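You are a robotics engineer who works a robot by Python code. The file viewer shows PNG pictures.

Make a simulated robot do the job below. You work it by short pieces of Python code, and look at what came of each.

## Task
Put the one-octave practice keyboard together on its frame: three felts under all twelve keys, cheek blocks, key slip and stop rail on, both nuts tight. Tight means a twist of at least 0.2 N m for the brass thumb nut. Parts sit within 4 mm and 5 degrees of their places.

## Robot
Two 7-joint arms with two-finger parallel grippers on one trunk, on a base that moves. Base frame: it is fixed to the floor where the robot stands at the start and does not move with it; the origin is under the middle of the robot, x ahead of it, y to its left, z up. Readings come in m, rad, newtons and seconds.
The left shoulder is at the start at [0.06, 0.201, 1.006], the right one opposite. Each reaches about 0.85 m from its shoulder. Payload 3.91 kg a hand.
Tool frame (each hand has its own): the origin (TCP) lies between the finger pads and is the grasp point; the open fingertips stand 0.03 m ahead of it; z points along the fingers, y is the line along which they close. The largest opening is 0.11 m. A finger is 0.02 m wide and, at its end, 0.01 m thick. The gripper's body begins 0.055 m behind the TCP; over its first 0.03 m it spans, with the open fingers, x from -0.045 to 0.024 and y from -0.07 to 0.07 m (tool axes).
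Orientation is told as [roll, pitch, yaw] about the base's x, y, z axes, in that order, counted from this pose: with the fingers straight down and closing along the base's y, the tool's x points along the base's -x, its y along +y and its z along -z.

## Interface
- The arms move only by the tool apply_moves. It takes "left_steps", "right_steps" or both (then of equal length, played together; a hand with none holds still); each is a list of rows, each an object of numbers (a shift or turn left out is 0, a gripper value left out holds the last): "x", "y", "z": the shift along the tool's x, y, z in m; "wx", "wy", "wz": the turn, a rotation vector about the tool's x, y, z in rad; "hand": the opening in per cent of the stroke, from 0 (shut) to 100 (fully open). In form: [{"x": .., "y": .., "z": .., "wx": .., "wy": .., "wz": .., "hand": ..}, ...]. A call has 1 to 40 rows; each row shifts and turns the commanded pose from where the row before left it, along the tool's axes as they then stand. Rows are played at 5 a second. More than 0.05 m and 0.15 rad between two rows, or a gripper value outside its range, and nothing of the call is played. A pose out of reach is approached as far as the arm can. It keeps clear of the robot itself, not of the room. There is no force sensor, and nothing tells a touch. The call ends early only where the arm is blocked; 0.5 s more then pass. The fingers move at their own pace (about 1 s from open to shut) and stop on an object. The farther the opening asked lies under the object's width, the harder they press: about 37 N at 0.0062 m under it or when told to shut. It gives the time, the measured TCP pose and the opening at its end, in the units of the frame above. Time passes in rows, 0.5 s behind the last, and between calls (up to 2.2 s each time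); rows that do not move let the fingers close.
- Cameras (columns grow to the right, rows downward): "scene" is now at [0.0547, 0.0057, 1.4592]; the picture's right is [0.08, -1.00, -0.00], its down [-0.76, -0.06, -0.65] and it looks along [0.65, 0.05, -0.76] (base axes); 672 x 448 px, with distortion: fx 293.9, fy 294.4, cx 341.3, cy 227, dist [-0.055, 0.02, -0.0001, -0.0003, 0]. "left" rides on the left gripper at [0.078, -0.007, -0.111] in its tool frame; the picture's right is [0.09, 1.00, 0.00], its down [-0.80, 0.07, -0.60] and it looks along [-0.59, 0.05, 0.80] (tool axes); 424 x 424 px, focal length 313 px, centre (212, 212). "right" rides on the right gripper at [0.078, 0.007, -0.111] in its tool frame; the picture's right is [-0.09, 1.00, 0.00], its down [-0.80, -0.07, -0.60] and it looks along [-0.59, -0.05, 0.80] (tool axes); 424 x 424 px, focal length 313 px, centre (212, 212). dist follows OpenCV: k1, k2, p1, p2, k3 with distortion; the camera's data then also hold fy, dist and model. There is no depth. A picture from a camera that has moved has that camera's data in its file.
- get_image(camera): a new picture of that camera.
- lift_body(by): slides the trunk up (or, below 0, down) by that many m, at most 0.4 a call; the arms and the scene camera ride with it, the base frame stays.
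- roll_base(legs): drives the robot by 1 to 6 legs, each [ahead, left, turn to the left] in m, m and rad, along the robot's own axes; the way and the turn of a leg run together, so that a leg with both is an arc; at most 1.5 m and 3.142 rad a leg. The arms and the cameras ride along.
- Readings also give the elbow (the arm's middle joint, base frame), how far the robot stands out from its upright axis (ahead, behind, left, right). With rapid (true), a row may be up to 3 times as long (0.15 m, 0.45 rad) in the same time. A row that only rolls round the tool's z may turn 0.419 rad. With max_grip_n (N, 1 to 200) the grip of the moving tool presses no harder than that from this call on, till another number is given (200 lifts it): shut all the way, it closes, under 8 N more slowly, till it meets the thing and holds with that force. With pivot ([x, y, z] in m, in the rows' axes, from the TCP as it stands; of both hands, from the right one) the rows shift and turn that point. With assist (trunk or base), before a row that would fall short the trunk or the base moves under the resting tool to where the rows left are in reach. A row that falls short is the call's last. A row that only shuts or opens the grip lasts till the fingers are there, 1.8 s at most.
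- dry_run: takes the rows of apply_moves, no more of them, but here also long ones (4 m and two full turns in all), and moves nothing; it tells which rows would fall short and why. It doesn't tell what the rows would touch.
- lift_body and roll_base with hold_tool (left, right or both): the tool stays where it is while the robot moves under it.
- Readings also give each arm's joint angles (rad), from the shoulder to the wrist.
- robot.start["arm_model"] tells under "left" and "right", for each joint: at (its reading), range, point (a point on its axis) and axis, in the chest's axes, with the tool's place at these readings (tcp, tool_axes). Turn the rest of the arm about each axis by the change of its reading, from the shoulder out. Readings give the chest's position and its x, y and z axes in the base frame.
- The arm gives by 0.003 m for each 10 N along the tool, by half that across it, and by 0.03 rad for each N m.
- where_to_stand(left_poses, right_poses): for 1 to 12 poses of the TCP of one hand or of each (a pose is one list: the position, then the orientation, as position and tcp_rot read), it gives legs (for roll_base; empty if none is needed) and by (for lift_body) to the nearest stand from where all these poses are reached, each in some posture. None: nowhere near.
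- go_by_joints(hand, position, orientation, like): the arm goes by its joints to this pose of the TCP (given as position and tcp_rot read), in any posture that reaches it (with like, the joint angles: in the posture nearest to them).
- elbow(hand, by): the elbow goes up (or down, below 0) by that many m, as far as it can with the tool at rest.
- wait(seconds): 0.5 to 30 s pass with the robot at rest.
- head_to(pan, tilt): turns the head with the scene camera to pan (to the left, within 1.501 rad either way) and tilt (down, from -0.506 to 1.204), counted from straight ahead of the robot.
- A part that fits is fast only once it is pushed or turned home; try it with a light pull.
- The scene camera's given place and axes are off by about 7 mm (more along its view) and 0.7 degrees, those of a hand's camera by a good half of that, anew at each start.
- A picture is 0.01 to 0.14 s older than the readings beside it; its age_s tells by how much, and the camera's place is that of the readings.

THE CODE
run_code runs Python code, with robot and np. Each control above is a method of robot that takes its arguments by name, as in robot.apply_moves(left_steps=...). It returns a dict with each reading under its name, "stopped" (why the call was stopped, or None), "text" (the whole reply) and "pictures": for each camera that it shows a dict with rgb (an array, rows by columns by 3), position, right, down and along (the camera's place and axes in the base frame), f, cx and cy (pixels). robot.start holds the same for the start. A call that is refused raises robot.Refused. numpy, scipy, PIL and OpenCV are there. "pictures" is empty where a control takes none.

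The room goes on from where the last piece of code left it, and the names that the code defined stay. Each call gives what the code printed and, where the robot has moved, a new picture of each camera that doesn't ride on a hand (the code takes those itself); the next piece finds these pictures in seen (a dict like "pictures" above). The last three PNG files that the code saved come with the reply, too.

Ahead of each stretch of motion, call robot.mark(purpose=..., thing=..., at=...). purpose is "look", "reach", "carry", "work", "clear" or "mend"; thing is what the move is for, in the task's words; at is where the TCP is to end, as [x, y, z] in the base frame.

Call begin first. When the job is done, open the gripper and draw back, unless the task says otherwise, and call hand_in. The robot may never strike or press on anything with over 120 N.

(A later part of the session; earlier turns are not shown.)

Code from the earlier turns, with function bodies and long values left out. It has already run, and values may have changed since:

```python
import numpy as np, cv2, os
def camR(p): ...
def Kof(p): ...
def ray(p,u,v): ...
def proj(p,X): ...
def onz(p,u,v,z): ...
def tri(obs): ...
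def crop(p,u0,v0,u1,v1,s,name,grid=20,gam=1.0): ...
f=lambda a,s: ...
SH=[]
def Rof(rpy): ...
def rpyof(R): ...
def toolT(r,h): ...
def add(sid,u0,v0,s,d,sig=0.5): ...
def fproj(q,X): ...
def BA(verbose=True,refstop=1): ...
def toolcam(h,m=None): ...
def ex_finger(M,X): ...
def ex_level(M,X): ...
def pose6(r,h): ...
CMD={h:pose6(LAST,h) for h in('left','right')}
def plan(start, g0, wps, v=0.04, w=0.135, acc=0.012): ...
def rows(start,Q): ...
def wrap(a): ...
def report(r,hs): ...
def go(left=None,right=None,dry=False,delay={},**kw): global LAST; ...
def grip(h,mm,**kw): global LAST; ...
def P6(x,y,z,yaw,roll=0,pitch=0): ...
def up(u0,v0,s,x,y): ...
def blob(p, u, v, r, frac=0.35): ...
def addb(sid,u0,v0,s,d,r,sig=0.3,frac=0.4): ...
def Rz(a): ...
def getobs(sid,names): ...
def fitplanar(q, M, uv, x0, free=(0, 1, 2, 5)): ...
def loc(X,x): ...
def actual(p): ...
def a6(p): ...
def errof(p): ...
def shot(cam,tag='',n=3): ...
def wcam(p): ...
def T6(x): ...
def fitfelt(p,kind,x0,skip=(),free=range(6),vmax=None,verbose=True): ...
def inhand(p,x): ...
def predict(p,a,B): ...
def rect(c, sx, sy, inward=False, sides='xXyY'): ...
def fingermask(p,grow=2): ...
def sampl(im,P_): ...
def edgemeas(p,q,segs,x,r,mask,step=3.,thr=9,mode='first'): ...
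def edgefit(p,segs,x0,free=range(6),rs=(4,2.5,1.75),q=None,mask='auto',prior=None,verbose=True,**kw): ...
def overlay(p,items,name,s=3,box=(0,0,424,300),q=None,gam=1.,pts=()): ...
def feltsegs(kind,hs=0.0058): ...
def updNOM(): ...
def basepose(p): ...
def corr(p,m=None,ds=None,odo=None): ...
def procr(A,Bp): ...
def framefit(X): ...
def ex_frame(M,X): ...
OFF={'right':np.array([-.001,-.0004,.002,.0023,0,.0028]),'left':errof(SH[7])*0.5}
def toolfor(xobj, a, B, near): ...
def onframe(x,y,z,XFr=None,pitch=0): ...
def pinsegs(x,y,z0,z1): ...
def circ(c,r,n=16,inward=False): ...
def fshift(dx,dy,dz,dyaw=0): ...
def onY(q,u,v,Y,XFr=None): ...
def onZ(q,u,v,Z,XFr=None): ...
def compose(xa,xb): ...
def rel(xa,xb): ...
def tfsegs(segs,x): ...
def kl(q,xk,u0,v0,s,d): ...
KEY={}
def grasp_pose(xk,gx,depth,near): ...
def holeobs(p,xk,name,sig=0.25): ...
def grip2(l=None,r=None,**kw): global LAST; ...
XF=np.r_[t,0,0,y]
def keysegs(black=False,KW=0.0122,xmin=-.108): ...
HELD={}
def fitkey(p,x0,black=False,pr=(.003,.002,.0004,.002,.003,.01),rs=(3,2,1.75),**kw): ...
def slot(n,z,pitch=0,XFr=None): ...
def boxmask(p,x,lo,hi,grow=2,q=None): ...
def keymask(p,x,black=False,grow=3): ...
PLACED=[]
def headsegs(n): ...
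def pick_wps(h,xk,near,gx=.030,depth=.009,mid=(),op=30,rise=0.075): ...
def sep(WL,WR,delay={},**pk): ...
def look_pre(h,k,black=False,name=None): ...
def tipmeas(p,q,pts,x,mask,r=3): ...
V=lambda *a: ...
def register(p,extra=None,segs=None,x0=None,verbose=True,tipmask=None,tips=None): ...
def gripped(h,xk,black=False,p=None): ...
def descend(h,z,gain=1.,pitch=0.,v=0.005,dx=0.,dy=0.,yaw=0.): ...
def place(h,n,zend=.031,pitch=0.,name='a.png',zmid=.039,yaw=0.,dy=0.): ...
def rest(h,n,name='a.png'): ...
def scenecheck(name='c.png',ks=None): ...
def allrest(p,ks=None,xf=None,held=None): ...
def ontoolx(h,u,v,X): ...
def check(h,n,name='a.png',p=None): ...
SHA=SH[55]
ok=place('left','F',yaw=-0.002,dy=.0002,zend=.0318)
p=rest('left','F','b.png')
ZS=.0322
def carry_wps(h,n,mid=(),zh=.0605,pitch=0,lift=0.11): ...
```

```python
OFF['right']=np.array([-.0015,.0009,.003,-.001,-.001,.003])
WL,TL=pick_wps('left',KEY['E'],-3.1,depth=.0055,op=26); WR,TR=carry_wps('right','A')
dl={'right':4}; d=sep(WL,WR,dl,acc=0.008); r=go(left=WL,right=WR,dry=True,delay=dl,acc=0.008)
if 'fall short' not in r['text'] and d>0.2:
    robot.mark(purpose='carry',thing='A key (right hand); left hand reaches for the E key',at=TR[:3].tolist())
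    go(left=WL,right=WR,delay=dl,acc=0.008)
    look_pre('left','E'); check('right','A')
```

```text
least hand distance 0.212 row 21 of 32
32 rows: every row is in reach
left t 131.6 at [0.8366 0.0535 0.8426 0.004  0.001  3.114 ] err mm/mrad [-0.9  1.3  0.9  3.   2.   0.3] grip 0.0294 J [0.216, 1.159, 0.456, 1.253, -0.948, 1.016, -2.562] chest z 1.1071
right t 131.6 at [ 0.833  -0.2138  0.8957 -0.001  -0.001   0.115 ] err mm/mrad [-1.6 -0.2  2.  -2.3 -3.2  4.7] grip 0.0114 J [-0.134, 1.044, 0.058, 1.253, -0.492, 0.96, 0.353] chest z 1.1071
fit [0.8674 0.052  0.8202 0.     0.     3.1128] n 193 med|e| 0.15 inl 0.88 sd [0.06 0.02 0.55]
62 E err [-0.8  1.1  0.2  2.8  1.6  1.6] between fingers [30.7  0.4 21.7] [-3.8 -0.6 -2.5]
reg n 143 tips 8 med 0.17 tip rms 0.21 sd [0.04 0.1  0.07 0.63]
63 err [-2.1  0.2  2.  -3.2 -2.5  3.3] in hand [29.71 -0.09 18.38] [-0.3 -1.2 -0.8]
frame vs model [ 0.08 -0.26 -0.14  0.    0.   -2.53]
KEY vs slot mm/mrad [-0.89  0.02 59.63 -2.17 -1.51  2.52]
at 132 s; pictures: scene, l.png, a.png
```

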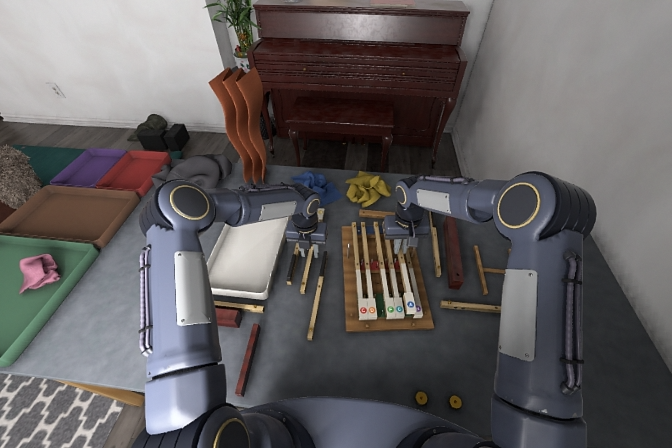

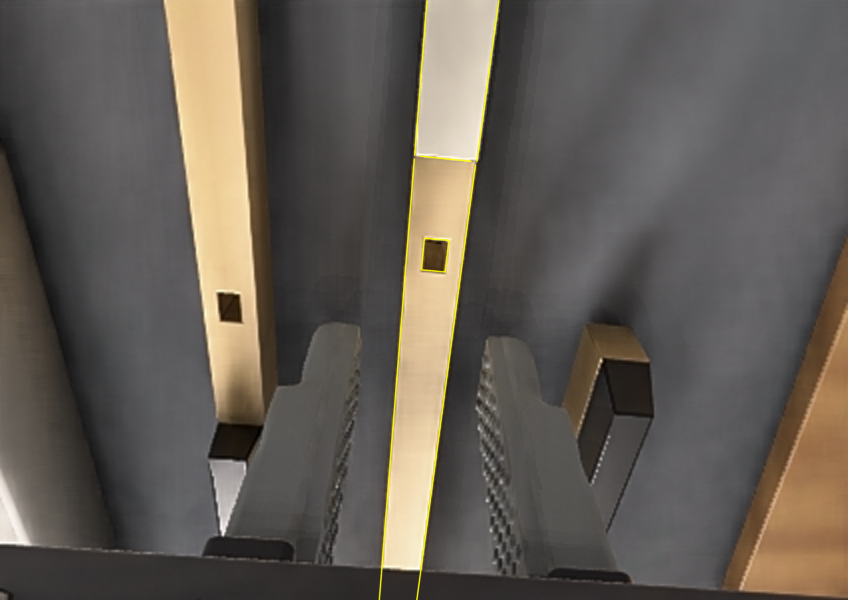

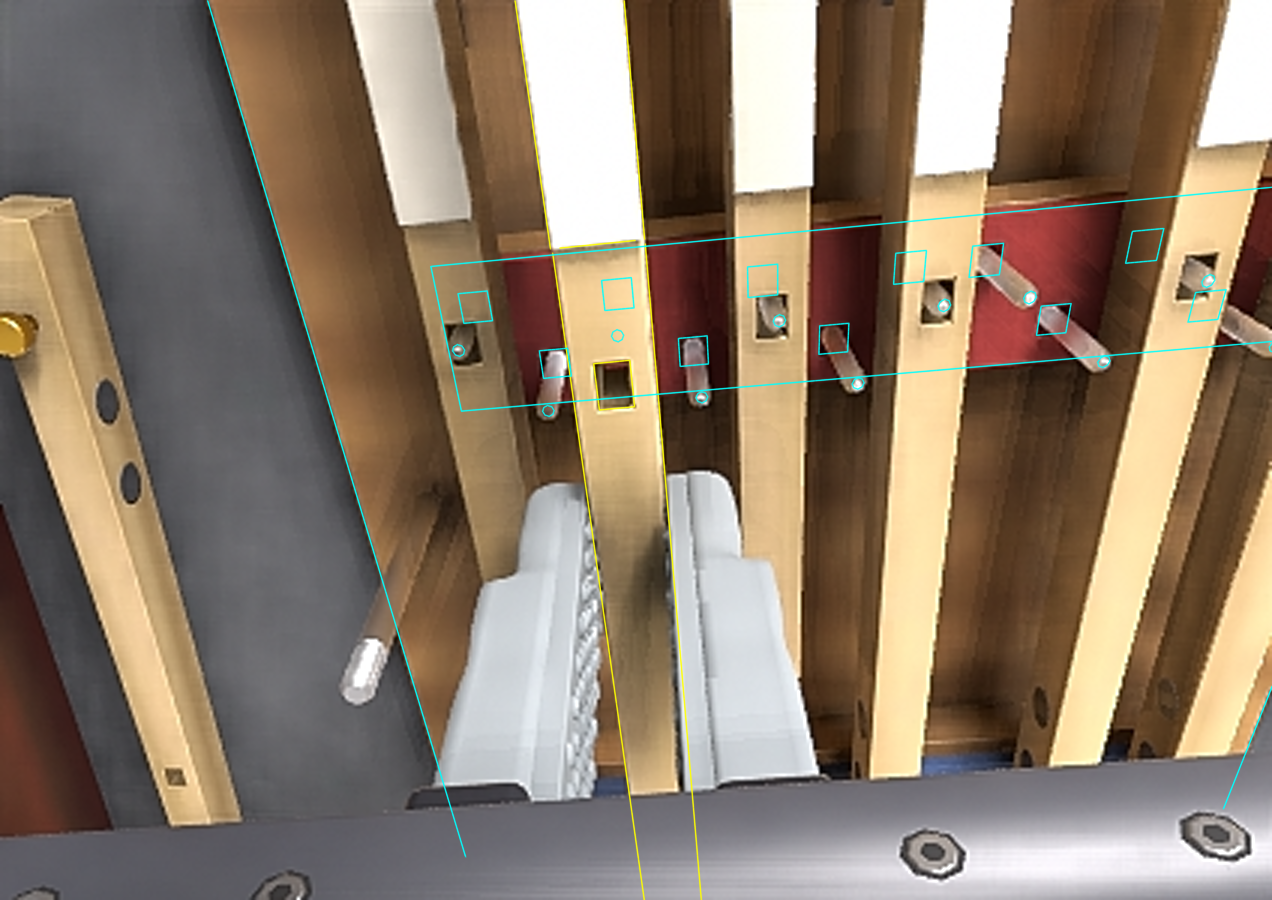

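```python
def place(h,n,zend=.033,pitch=0.,name='a.png',zmid=.041,yaw=0.,dy=0.):
    H=HELD[h]; robot.mark(purpose='carry',thing=n.replace('s','#')+' key',at=(CMD[h][:3]+[0,0,zend-H['r'][2]]).tolist())
    r=H['r']; kw=dict(pitch=pitch,dy=dy)
    if abs(r[1]-dy)>.0016 or abs(r[0])>.0028 or abs(r[5]-yaw)>.008:
        descend(h,.0575,0.65,yaw=yaw,**kw); r=check(h,n,name)
        if abs(r[1])>.0016 or abs(r[0])>.0025: print('still off'); return False
    zm=zmid+abs(pitch)*.138
    descend(h,zm,0.7,yaw=yaw,**kw); r=check(h,n,name)
    a,B=inhand(H['p'],H['x'])
    if abs(a[0]-H['a'][0])>.0006 or abs(r[2]-zm)>.002 or abs(r[5])>.009: print('unexpected'); return False
    descend(h,zend,0.75,v=0.003,yaw=yaw*.5,**kw); r=check(h,n,name); return True
def scenecheck(name='c.png',ks=None):
    S=shot('scene')
    overlay(S,[(sum([tfsegs(headsegs(k),rel(XF,slot(k,ZS))) for k in (ks or PLACED) if 's' not in k],[]),XF)],name,s=8,box=(340,215,440,335),gam=.9); return S
ok=place('right','A')
scenecheck(ks=PLACED+['A']);
```

```text
right t 133.3 at [ 0.8327 -0.2126  0.8773 -0.001  -0.001   0.115 ] err mm/mrad [-2.5  1.   2.2 -3.4 -3.9  6.5] grip 0.0114 J [-0.126, 1.08, 0.049, 1.248, -0.497, 0.929, 0.354] chest z 1.1071
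reg n 153 tips 8 med 0.17 tip rms 0.26 sd [0.04 0.08 0.07 0.55]
64 err [-2.5  0.9  2.2 -3.5 -3.8  6.4] in hand [29.72 -0.13 18.38] [-0.3 -1.2 -0.5]
frame vs model [-0.39  0.57  0.02  0.    0.   -2.69]
KEY vs slot mm/mrad [-0.03 -0.19 40.99 -1.44 -2.08  4.25]
right t 134.3 at [ 0.834  -0.2134  0.8697  0.006   0.      0.107 ] err mm/mrad [-1.3  0.2  2.7  2.9 -4.   1.7] grip 0.0114 J [-0.119, 1.093, 0.049, 1.246, -0.494, 0.915, 0.356] chest z 1.1071
reg n 159 tips 8 med 0.2 tip rms 0.25 sd [0.04 0.09 0.07 0.59]
65 err [-2.3  0.2  3.1  3.  -3.9  1.9] in hand [29.7  -0.21 18.38] [-0.3 -1.2  2.3]
frame vs model [-0.34  0.07  0.23  0.    0.   -3.71]
KEY vs slot mm/mrad [ 0.1   0.09 33.65  5.82 -1.1   0.47]
at 134 s; pictures: scene, a.png, c.png
```

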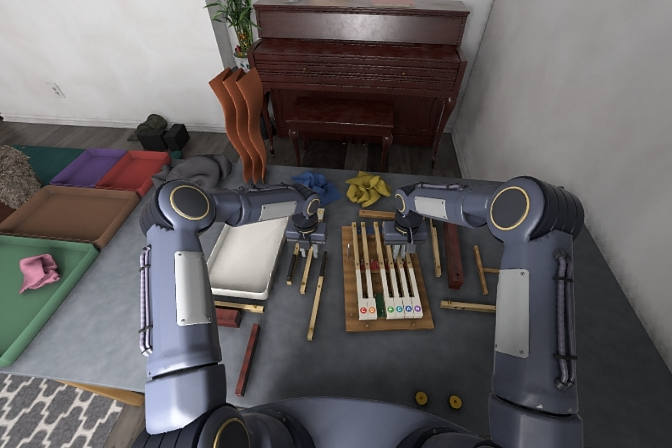

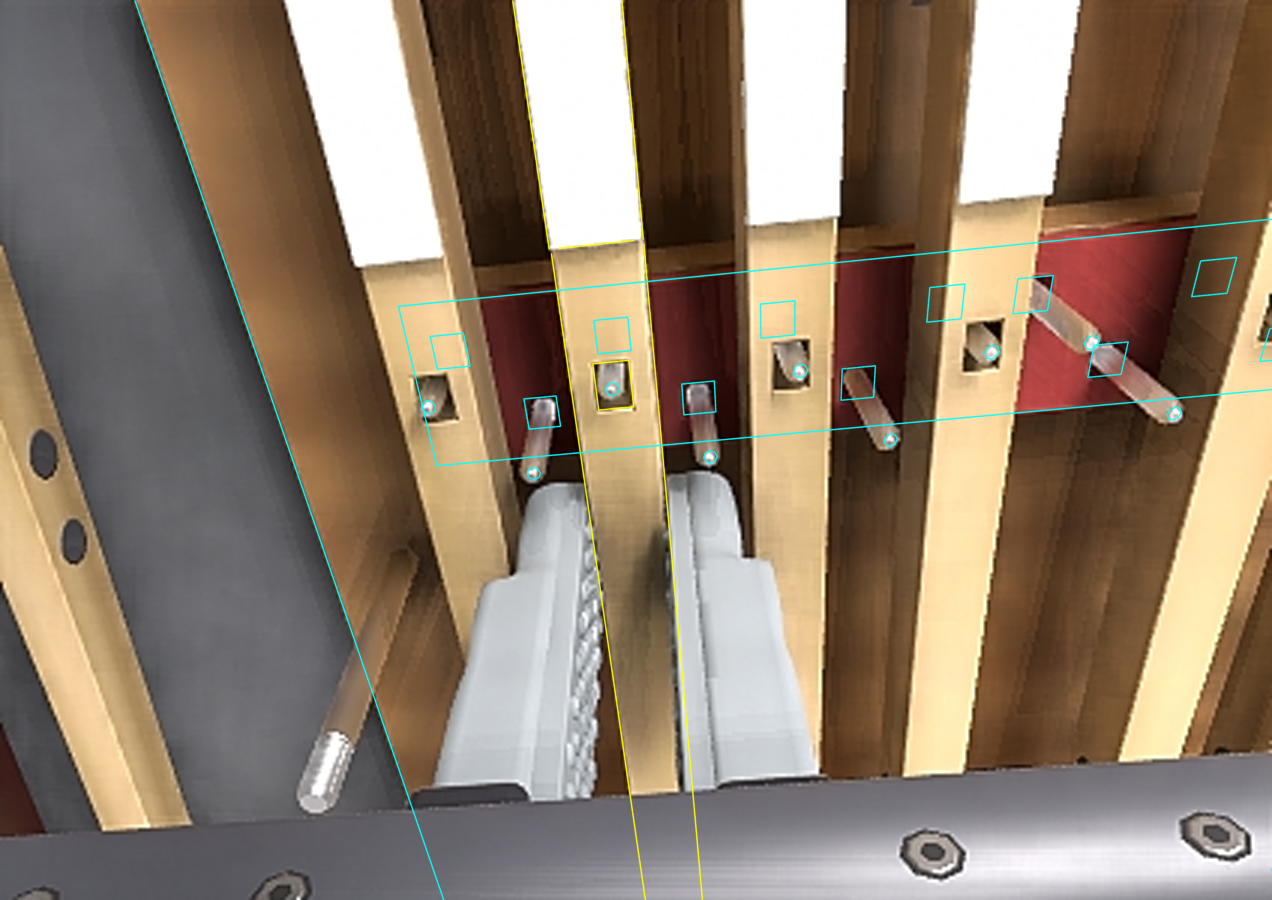

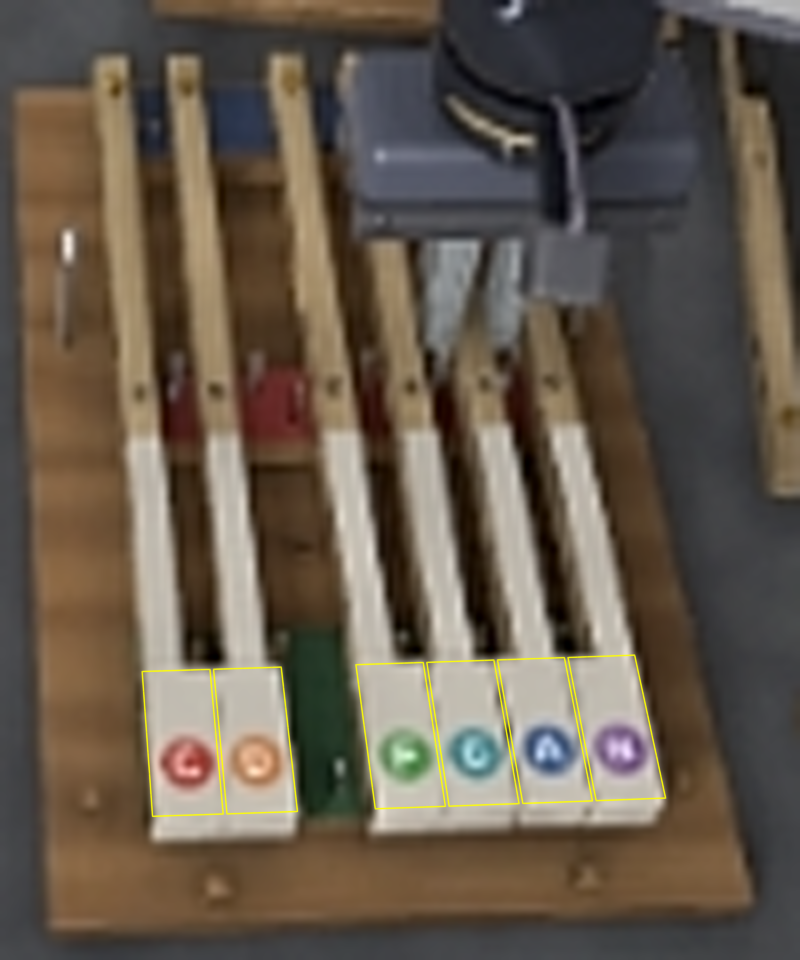

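```python
robot.mark(purpose='clear',thing='A key (right hand lets go); left hand grips the E key',at=CMD['right'][:3].tolist())
grip2(0,15.6,max_grip_n=20); p=rest('right','A','b.png'); allrest(p); L=gripped('left',KEY['E'])
q=wcam(SHA); 
crop(SHA,290,90,424,275,6,'a.png',grid=10,gam=.6)
```

```text
left t 136.9 at [ 0.8364  0.0532  0.8408  0.006  -0.001   3.116 ] err mm/mrad [-1.1  1.  -0.9  5.   0.   2.3] grip 0.0111 J [0.215, 1.161, 0.456, 1.251, -0.944, 1.018, -2.562] chest z 1.1071
right t 136.9 at [ 0.8338 -0.2133  0.8694  0.007   0.005   0.108 ] err mm/mrad [-1.5  0.3  2.4  3.9  1.   2.7] grip 0.0161 J [-0.117, 1.094, 0.049, 1.243, -0.492, 0.918, 0.351] chest z 1.1071
67 REST vs slot [-0.13  0.27 32.2   0.    0.    3.76]
G [0.23 0.09 2.57] n 134 med 0.46
B [ 0.14 -0.18 -3.17] n 126 med 0.24
F [ 0.21 -0.3   0.1 ] n 179 med 0.59
A [-0.13  0.27  3.76] n 144 med 0.28
fit [0.8679 0.0522 0.8202 0.     0.     3.1146] n 129 med|e| 0.16 inl 0.97 sd [0.05 0.02 0.63]
68 in hand [31.0816 -0.0595 20.7774] [-5.2  1.  -1.7]
at 137 s; pictures: scene, b.png, a.png
```

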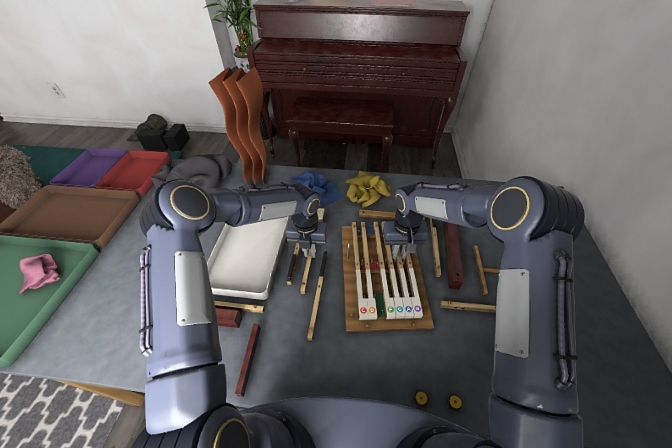

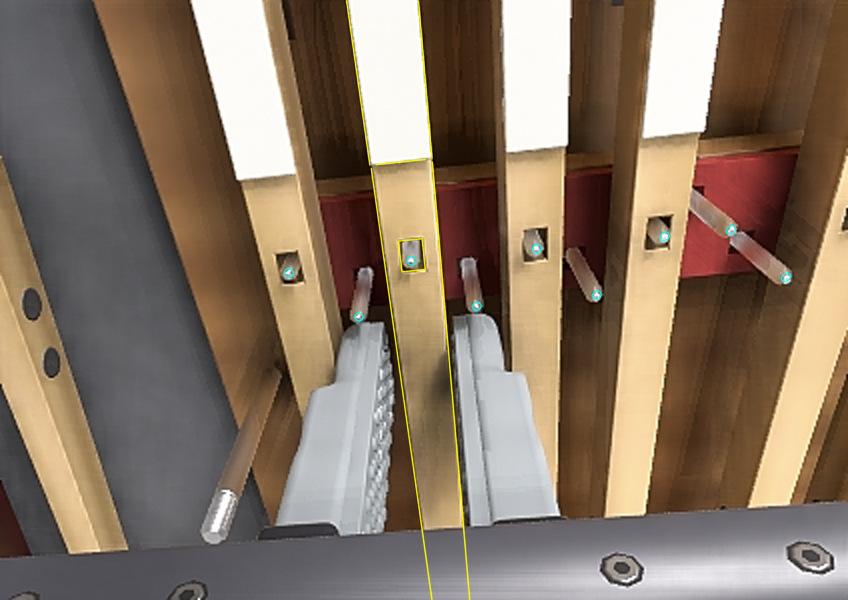

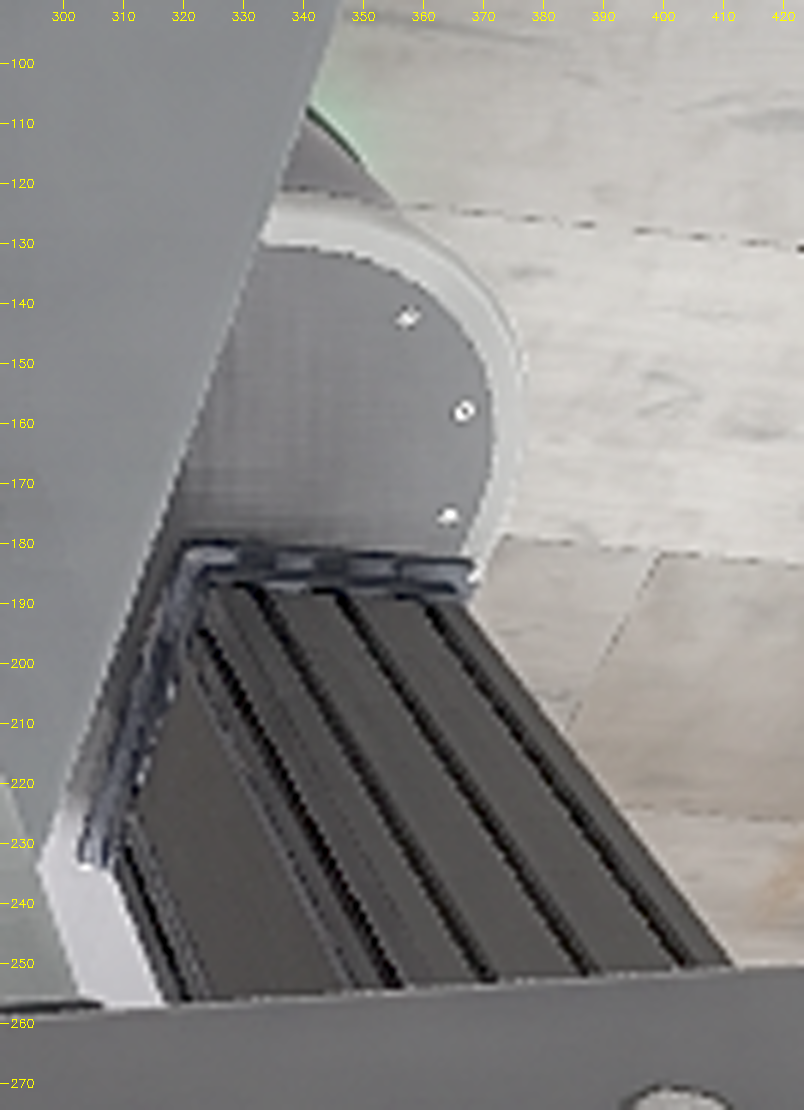

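```python
q=wcam(SHA)
for z in(0.25,0.3,0.35,0.4): print(z,[onz(q,*up(290,90,6,*xy),z)[:2].round(3) for xy in((205,590),(465,600),(112,860))])
WR,TR=pick_wps('right',KEY['k4'],1.5,gx=.028,depth=.0052,op=26); WL,TL=carry_wps('left','E',pitch=-.015,zh=.063)
dl={'left':1}; d=sep(WL,WR,dl,acc=0.008); r=go(left=WL,right=WR,dry=True,delay=dl,acc=0.008)
if 'fall short' not in r['text'] and d>0.24:
    robot.mark(purpose='carry',thing='E key (left hand); right hand reaches for a black key',at=TL[:3].tolist())
    go(left=WL,right=WR,delay=dl,acc=0.008)
    look_pre('right','k4',True); check('left','E')
```

```text
0.25 [array([ 0.132, -0.163]), array([ 0.016, -0.168]), array([ 0.132, -0.007])]
0.3 [array([ 0.156, -0.193]), array([ 0.048, -0.197]), array([ 0.156, -0.048])]
0.35 [array([ 0.18 , -0.223]), array([ 0.08 , -0.226]), array([ 0.18 , -0.089])]
0.4 [array([ 0.204, -0.252]), array([ 0.113, -0.255]), array([ 0.204, -0.129])]
least hand distance 0.266 row 0 of 34
34 rows: every row is in reach
left t 144.8 at [ 0.8272 -0.1451  0.9028  0.005  -0.02    0.116 ] err mm/mrad [ 0.1  1.7  0.7 -1.2 -3.   2.5] grip 0.0111 J [-0.456, 1.215, -0.073, 1.045, -0.307, 1.033, 0.719] chest z 1.1059
right t 144.8 at [ 0.7001 -0.4478  0.839   0.001  -0.003   1.531 ] err mm/mrad [ 0.5  1.4 -0.   0.  -4.  -0.9] grip 0.0258 J [0.559, 0.777, 0.246, 1.752, -0.855, 0.675, -1.232] chest z 1.1059
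fit [ 0.6982 -0.4762  0.8202  0.      0.      1.5391] n 150 med|e| 0.23 inl 0.89 sd [0.03 0.08 0.79]
69 k4 err [-0.5  1.2  0.8  0.7 -4.  -1.8] between fingers [28.2 -0.3 19.5] [-1.7  3.   9. ]
reg n 185 tips 11 med 0.14 tip rms 0.24 sd [0.03 0.07 0.05 0.39]
70 err [-0.1  2.   0.7 -1.8 -2.8  1.9] in hand [31.35  0.12 20.77] [-5.2  1.  -1.5]
frame vs model [-0.02  0.9   0.73  0.    0.   -0.14]
KEY vs slot mm/mrad [  0.1    0.11  62.87  -0.8  -18.79   1.2 ]
at 145 s; pictures: scene, r.png, a.png
```

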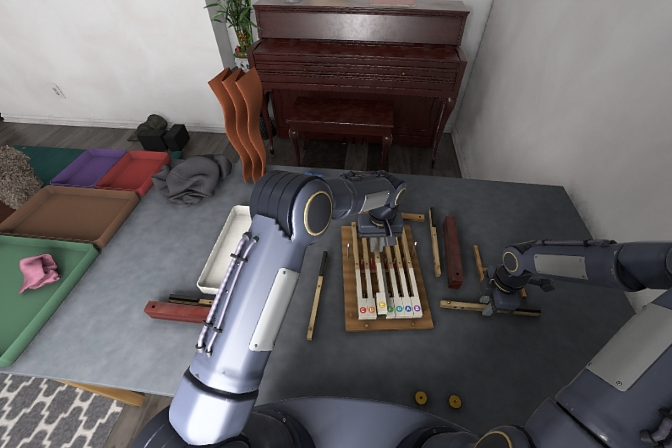

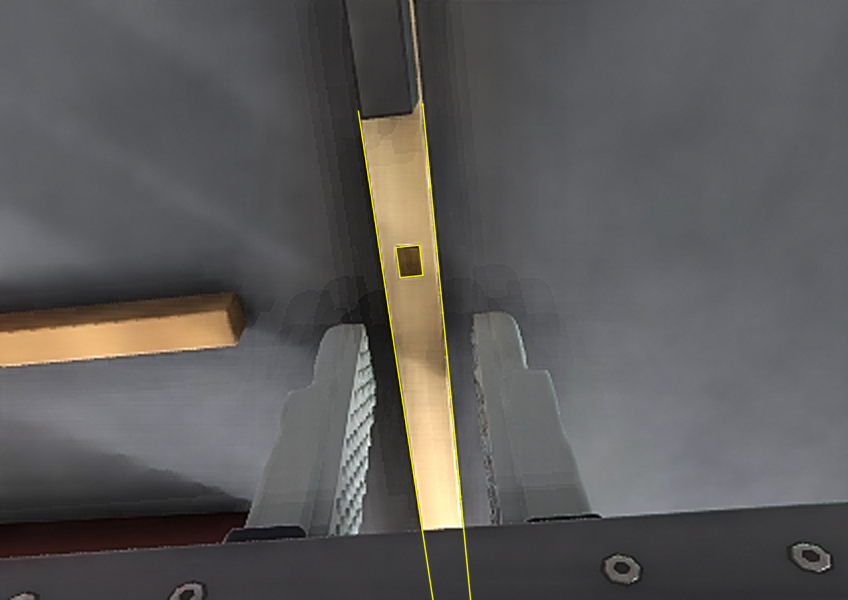

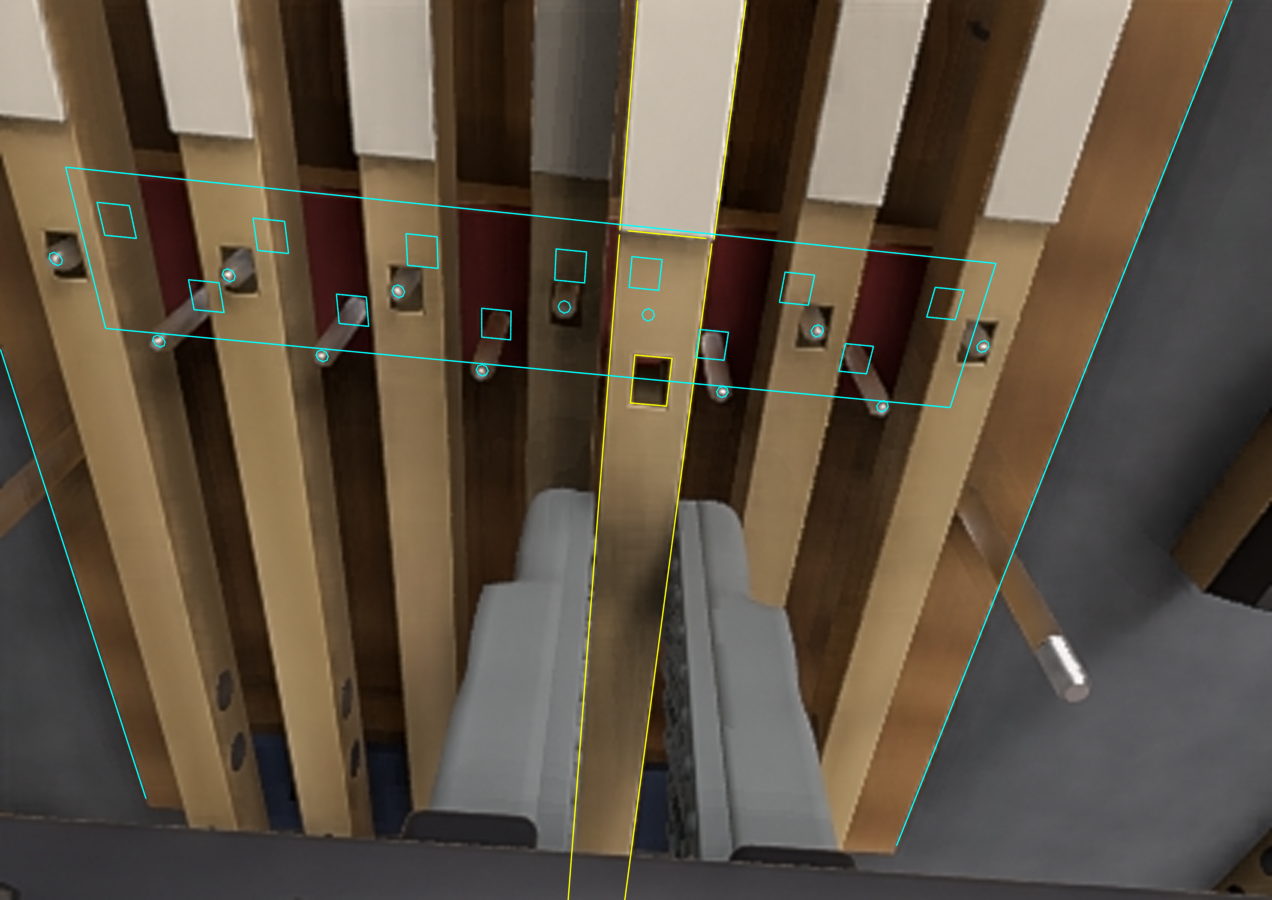

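```python
def place_high(h,n,pitch=-.015,yaw=0.,dy=0.,name='a.png',zmid=.047):
    H=HELD[h]; depth=0.027-H['a'][2]; zend=ZS+depth+0.0003+0.0002
    robot.mark(purpose='carry',thing=n.replace('s','#')+' key',at=(CMD[h][:3]+[0,0,zend-H['r'][2]]).tolist())
    r=H['r']; kw=dict(pitch=pitch,dy=dy,yaw=yaw)
    if abs(r[1]-dy)>.0012 or abs(r[0])>.0025 or abs(r[5]-yaw)>.0065:
        descend(h,.058,0.65,**kw); r=check(h,n,name)
        if abs(r[1]-dy)>.0013 or abs(r[0])>.0025 or abs(r[5]-yaw)>.007: print('still off'); return False
    descend(h,zmid,0.7,v=0.004,**kw); r=check(h,n,name)
    a,B=inhand(H['p'],H['x'])
    if abs(a[0]-H['a'][0])>.0006 or abs(r[2]-zmid)>.002 or abs(r[5])>.009: print('unexpected'); return False
    descend(h,zend,0.75,v=0.003,**kw); r=check(h,n,name); print('wanted z',zend); return True
ok=place_high('left','E',yaw=.002,dy=.0003)
scenecheck(ks=PLACED+['E']);
```

```text
left t 146.2 at [ 0.8259 -0.1445  0.8864  0.005  -0.02    0.116 ] err mm/mrad [-1.1  2.2  0.2 -1.6 -4.9  2. ] grip 0.0111 J [-0.449, 1.243, -0.077, 1.045, -0.309, 1.005, 0.721] chest z 1.1059
reg n 174 tips 10 med 0.14 tip rms 0.2 sd [0.03 0.07 0.05 0.4 ]
71 err [-0.4  2.   0.5 -2.7 -4.7  0.5] in hand [31.36  0.08 20.77] [-5.2  1.  -1.1]
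frame vs model [-0.01  0.85  0.11  0.    0.   -0.94]
KEY vs slot mm/mrad [ -0.24   0.41  47.34  -1.29 -18.81   1.61]
left t 147.4 at [ 0.8268 -0.1465  0.8777  0.008  -0.013   0.119 ] err mm/mrad [-0.5  0.3 -0.   0.8  0.1  4.7] grip 0.0111 J [-0.447, 1.262, -0.079, 1.033, -0.307, 1.004, 0.724] chest z 1.1059
reg n 162 tips 10 med 0.16 tip rms 0.23 sd [0.04 0.07 0.05 0.43]
72 err [-0.5  0.9  0.5 -0.7  0.4  5. ] in hand [31.38  0.08 20.77] [-5.2  1.  -1. ]
frame vs model [ 0.35  0.51 -0.32  0.    0.   -0.73]
KEY vs slot mm/mrad [ -0.76  -0.55  39.51   1.32 -11.77   6.24]
wanted z 0.03892264997413635
at 147 s; pictures: scene, a.png, c.png
```

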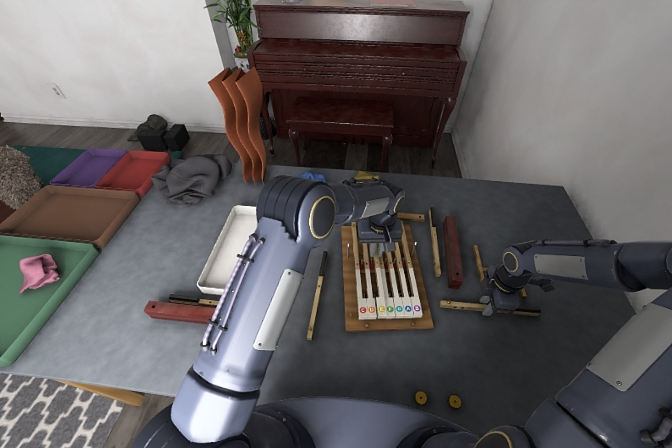

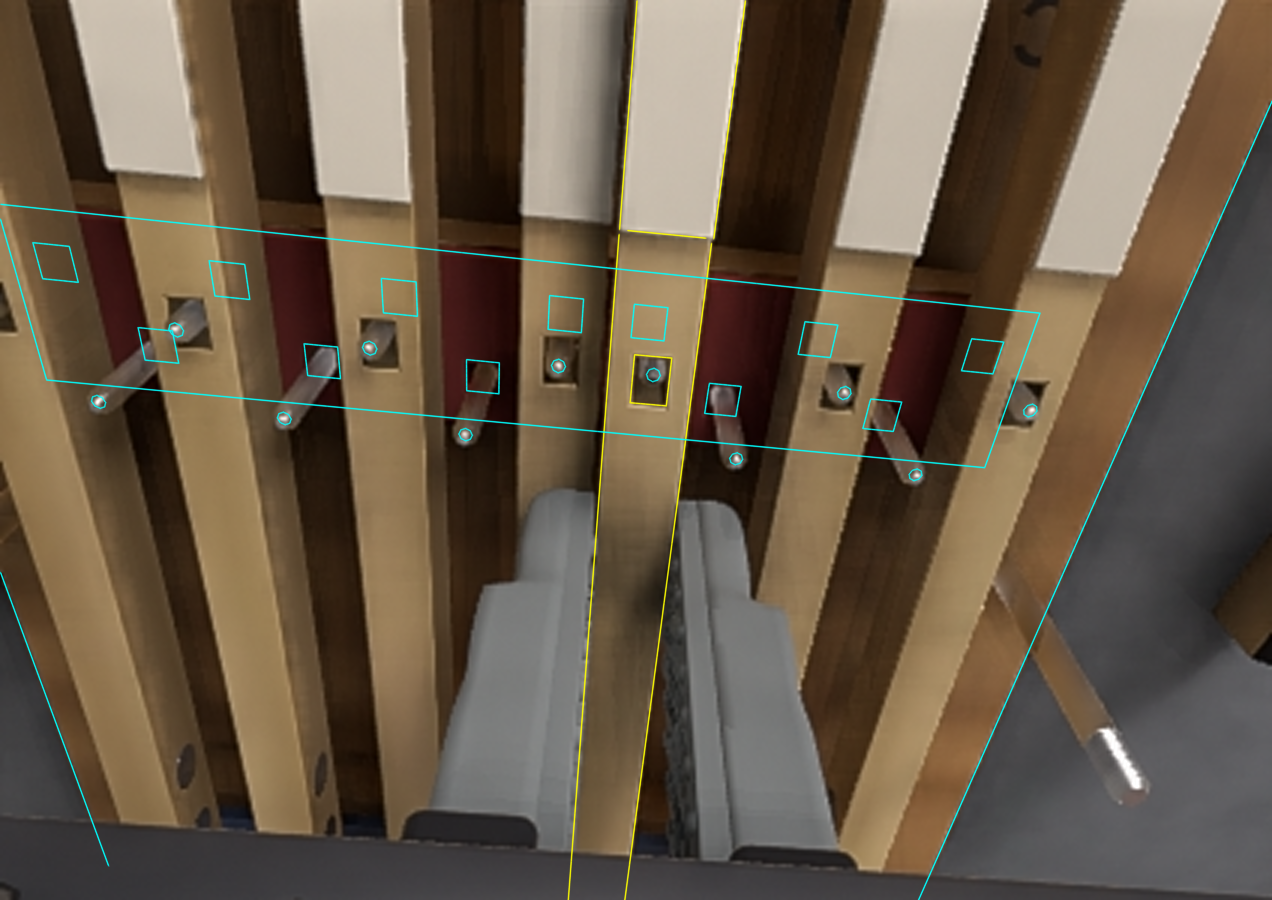

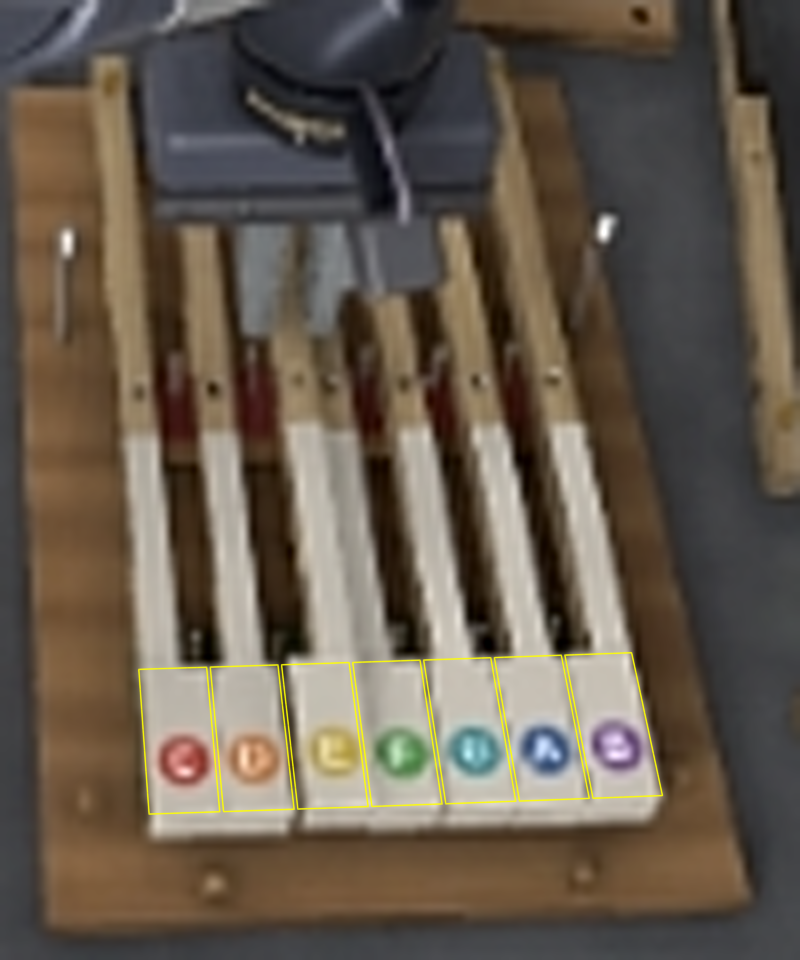

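```python
robot.mark(purpose='carry',thing='E key',at=CMD['left'][:3].tolist())
go(left=[(CMD['left']+fshift(.0004,.0006,-.0003,-.004),None,0)],right=[(CMD['right']+[0,0,.0022,0,0,.005],20,0)])
r=check('left','E',None)
if abs(r[1]-.138*r[5])<.0012:
    robot.mark(purpose='clear',thing='E key (left hand lets go); right hand grips a black key',at=CMD['left'][:3].tolist())
    grip2(17,0,max_grip_n=20); p=rest('left','E','b.png'); allrest(p); Rr=gripped('right',KEY['k4'],True); scenecheck()
```

```text
left t 148.4 at [ 0.8274 -0.1447  0.8784  0.005  -0.014   0.119 ] err mm/mrad [-0.2  1.4  1.  -2.2 -0.9  8.7] grip 0.0111 J [-0.443, 1.262, -0.079, 1.033, -0.307, 1.002, 0.723] chest z 1.1059
right t 148.4 at [ 0.7011 -0.4492  0.8411  0.003   0.004   1.539 ] err mm/mrad [ 1.5  0.  -0.1  2.   3.   2.1] grip 0.0196 J [0.553, 0.771, 0.246, 1.754, -0.859, 0.682, -1.232] chest z 1.1059
reg n 158 tips 10 med 0.16 tip rms 0.22 sd [0.03 0.07 0.05 0.42]
74 err [-0.4  0.7  1.1 -2.1 -0.6  8.9] in hand [31.38  0.07 20.77] [-5.2  1.  -0.9]
frame vs model [ 0.02  0.02  0.81  0.    0.   -1.34]
KEY vs slot mm/mrad [  0.08   0.42  38.68  -0.03 -12.71   6.87]
left t 150.4 at [ 0.8274 -0.1449  0.8784  0.004  -0.013   0.119 ] err mm/mrad [-0.2  1.2  1.  -3.2  0.1  8.7] grip 0.0167 J [-0.443, 1.264, -0.077, 1.03, -0.307, 1.005, 0.723] chest z 1.1059
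right t 150.4 at [ 0.7012 -0.4497  0.8411  0.004   0.      1.539 ] err mm/mrad [ 1.6 -0.5 -0.1  3.  -1.   2.1] grip 0.0116 J [0.557, 0.771, 0.248, 1.751, -0.855, 0.684, -1.239] chest z 1.1059
75 REST vs slot [ 0.23  0.43 32.2   0.    0.    0.61]
G [0.34 0.7  6.64] n 162 med 0.14
C [ 0.14 -0.09  6.08] n 187 med 0.18
D [ 0.18  0.11 -0.52] n 130 med 0.18
F [0.49 0.55 6.6 ] n 128 med 0.12
A [-0.04  0.67  0.6 ] n 194 med 0.12
E [0.23 0.43 0.61] n 194 med 0.13
fit [ 0.6989 -0.478   0.8202  0.      0.      1.5411] n 90 med|e| 0.21 inl 0.92 sd [0.03 0.06 0.85]
76 in hand [28.8382 -0.0975 21.4514] [-3.3 -0.7  1.5]
at 150 s; pictures: scene, b.png, c.png
```

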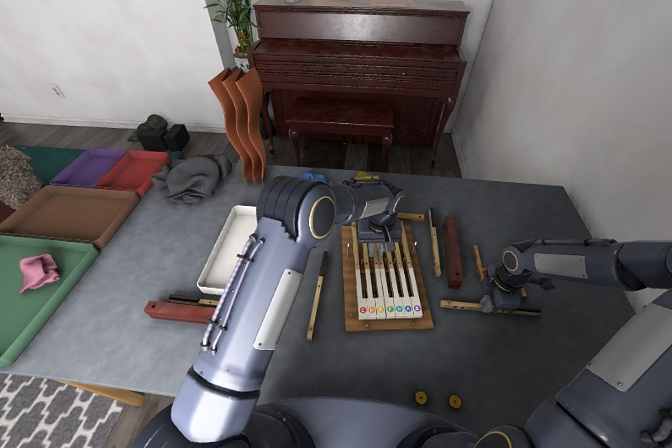

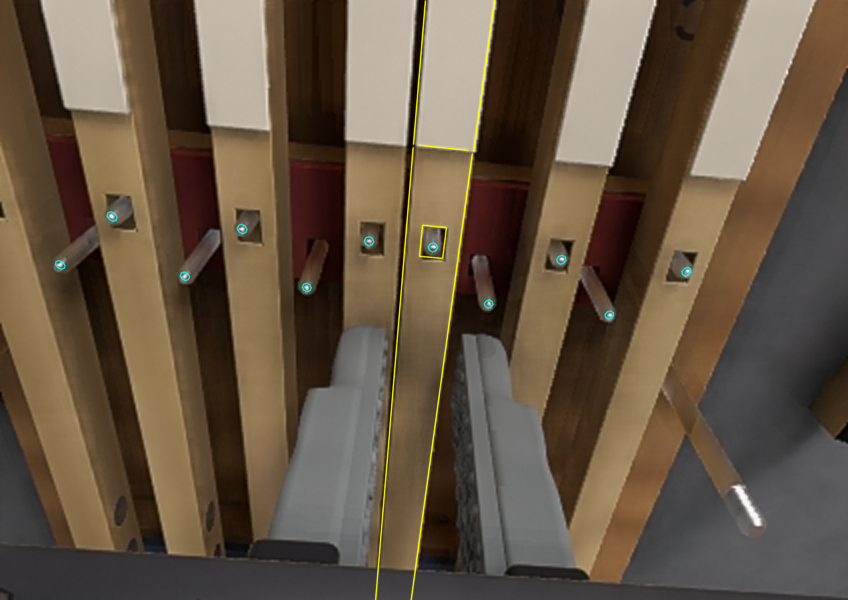

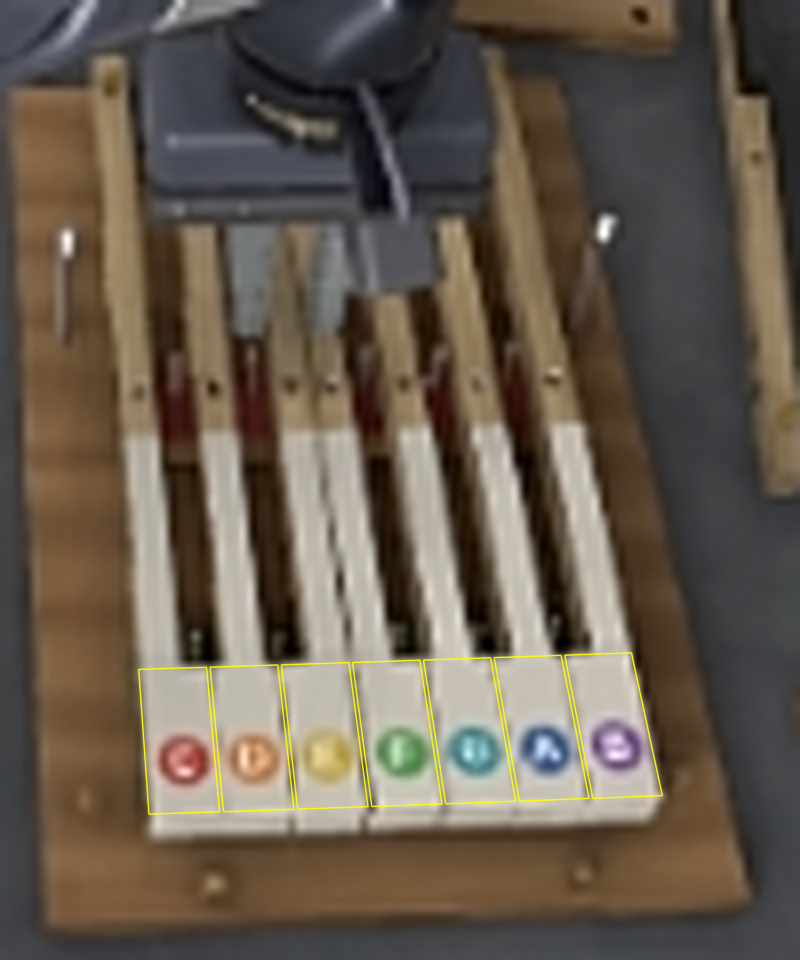

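```python
WL,TL=pick_wps('left',KEY['k5'],-1.5,gx=.028,depth=.0052,op=24); WR,TR=carry_wps('right','Gs',pitch=-.02,zh=.063)
dl={'right':3}; d=sep(WL,WR,dl,acc=0.008); r=go(left=WL,right=WR,dry=True,delay=dl,acc=0.008)
q=corr(SH[6]); print('cheek edge',onz(q,*up(130,280,8,152,167),.8476),onz(q,*up(130,280,8,865,240),.8476),'tray',onz(q,*up(130,280,8,600,108),.803),onz(q,*up(130,280,8,1050,157),.803),TL)
```

```text
least hand distance 0.329 row 0 of 22
22 rows: every row is in reach
cheek edge [0.6263 0.4546 0.8476] [0.6234 0.2071 0.8476] tray [0.6831 0.3364 0.803 ] [0.6789 0.1697 0.803 ] [ 0.6509  0.2728  0.842   0.001  -0.001  -1.5925]
at 150 s; pictures: scene
```

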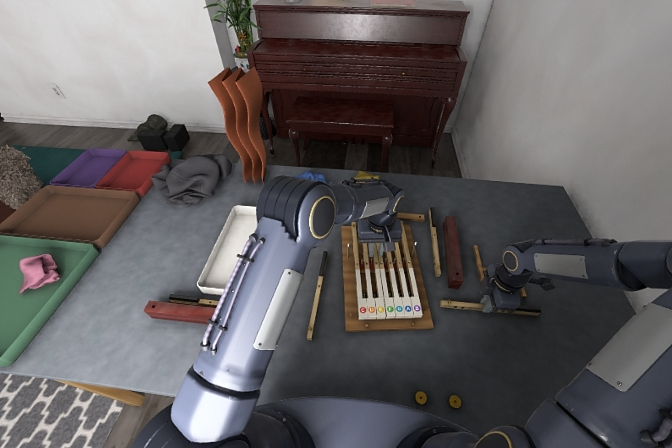

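```python
WL,TL=pick_wps('left',KEY['k5'],-1.5,gx=.028,depth=.0052,op=19); TLh=TL+[0,0,.045,0,0,0]
WL=[WL[0],(TL+[0,0,.09,0,0,0],19,0.035),(TLh,19,0)]
robot.mark(purpose='carry',thing='G# key (right hand); left hand reaches for a black key',at=TR[:3].tolist())
go(left=WL,right=WR,delay=dl,acc=0.008)
L=look_pre('left','k5',True); crop(L,0,0,424,300,3,'l.png'); check('right','Gs')
```

```text
left t 155.9 at [ 0.6496  0.2735  0.8869  0.002  -0.007  -1.587 ] err mm/mrad [-1.3  0.7 -0.1  1.  -6.   5.5] grip 0.0188 J [0.6, 0.552, 0.161, 1.904, -0.684, 0.641, -1.506] chest z 1.1081
right t 155.9 at [ 0.8425 -0.1994  0.9023  0.006  -0.022   0.116 ] err mm/mrad [-1.5 -0.1  2.4  1.7 -3.7  7.7] grip 0.0115 J [-0.143, 1.063, 0.086, 1.204, -0.504, 0.983, 0.37] chest z 1.1081
fit [ 0.6512  0.3012  0.8202  0.      0.     -1.5995] n 179 med|e| 0.18 inl 0.94 sd [0.03 0.09 0.54]
78 k5 err [-1.2  1.1  0.2  0.1 -4.6  5.7] between fingers [27.7  0.9 66.9] [ -1.1   5.6 -12.7]
reg n 162 tips 9 med 0.18 tip rms 0.26 sd [0.03 0.08 0.06 0.43]
79 err [-1.5  1.3  3.1  1.8 -2.8  7.5] in hand [28.99 -0.1  21.45] [-3.3 -0.7  0.6]
frame vs model [ 0.24 -0.32  0.69  0.    0.   -0.78]
KEY vs slot mm/mrad [ -0.28   0.8   62.33   2.82 -21.79   4.34]
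at 156 s; pictures: scene, l.png, a.png
```

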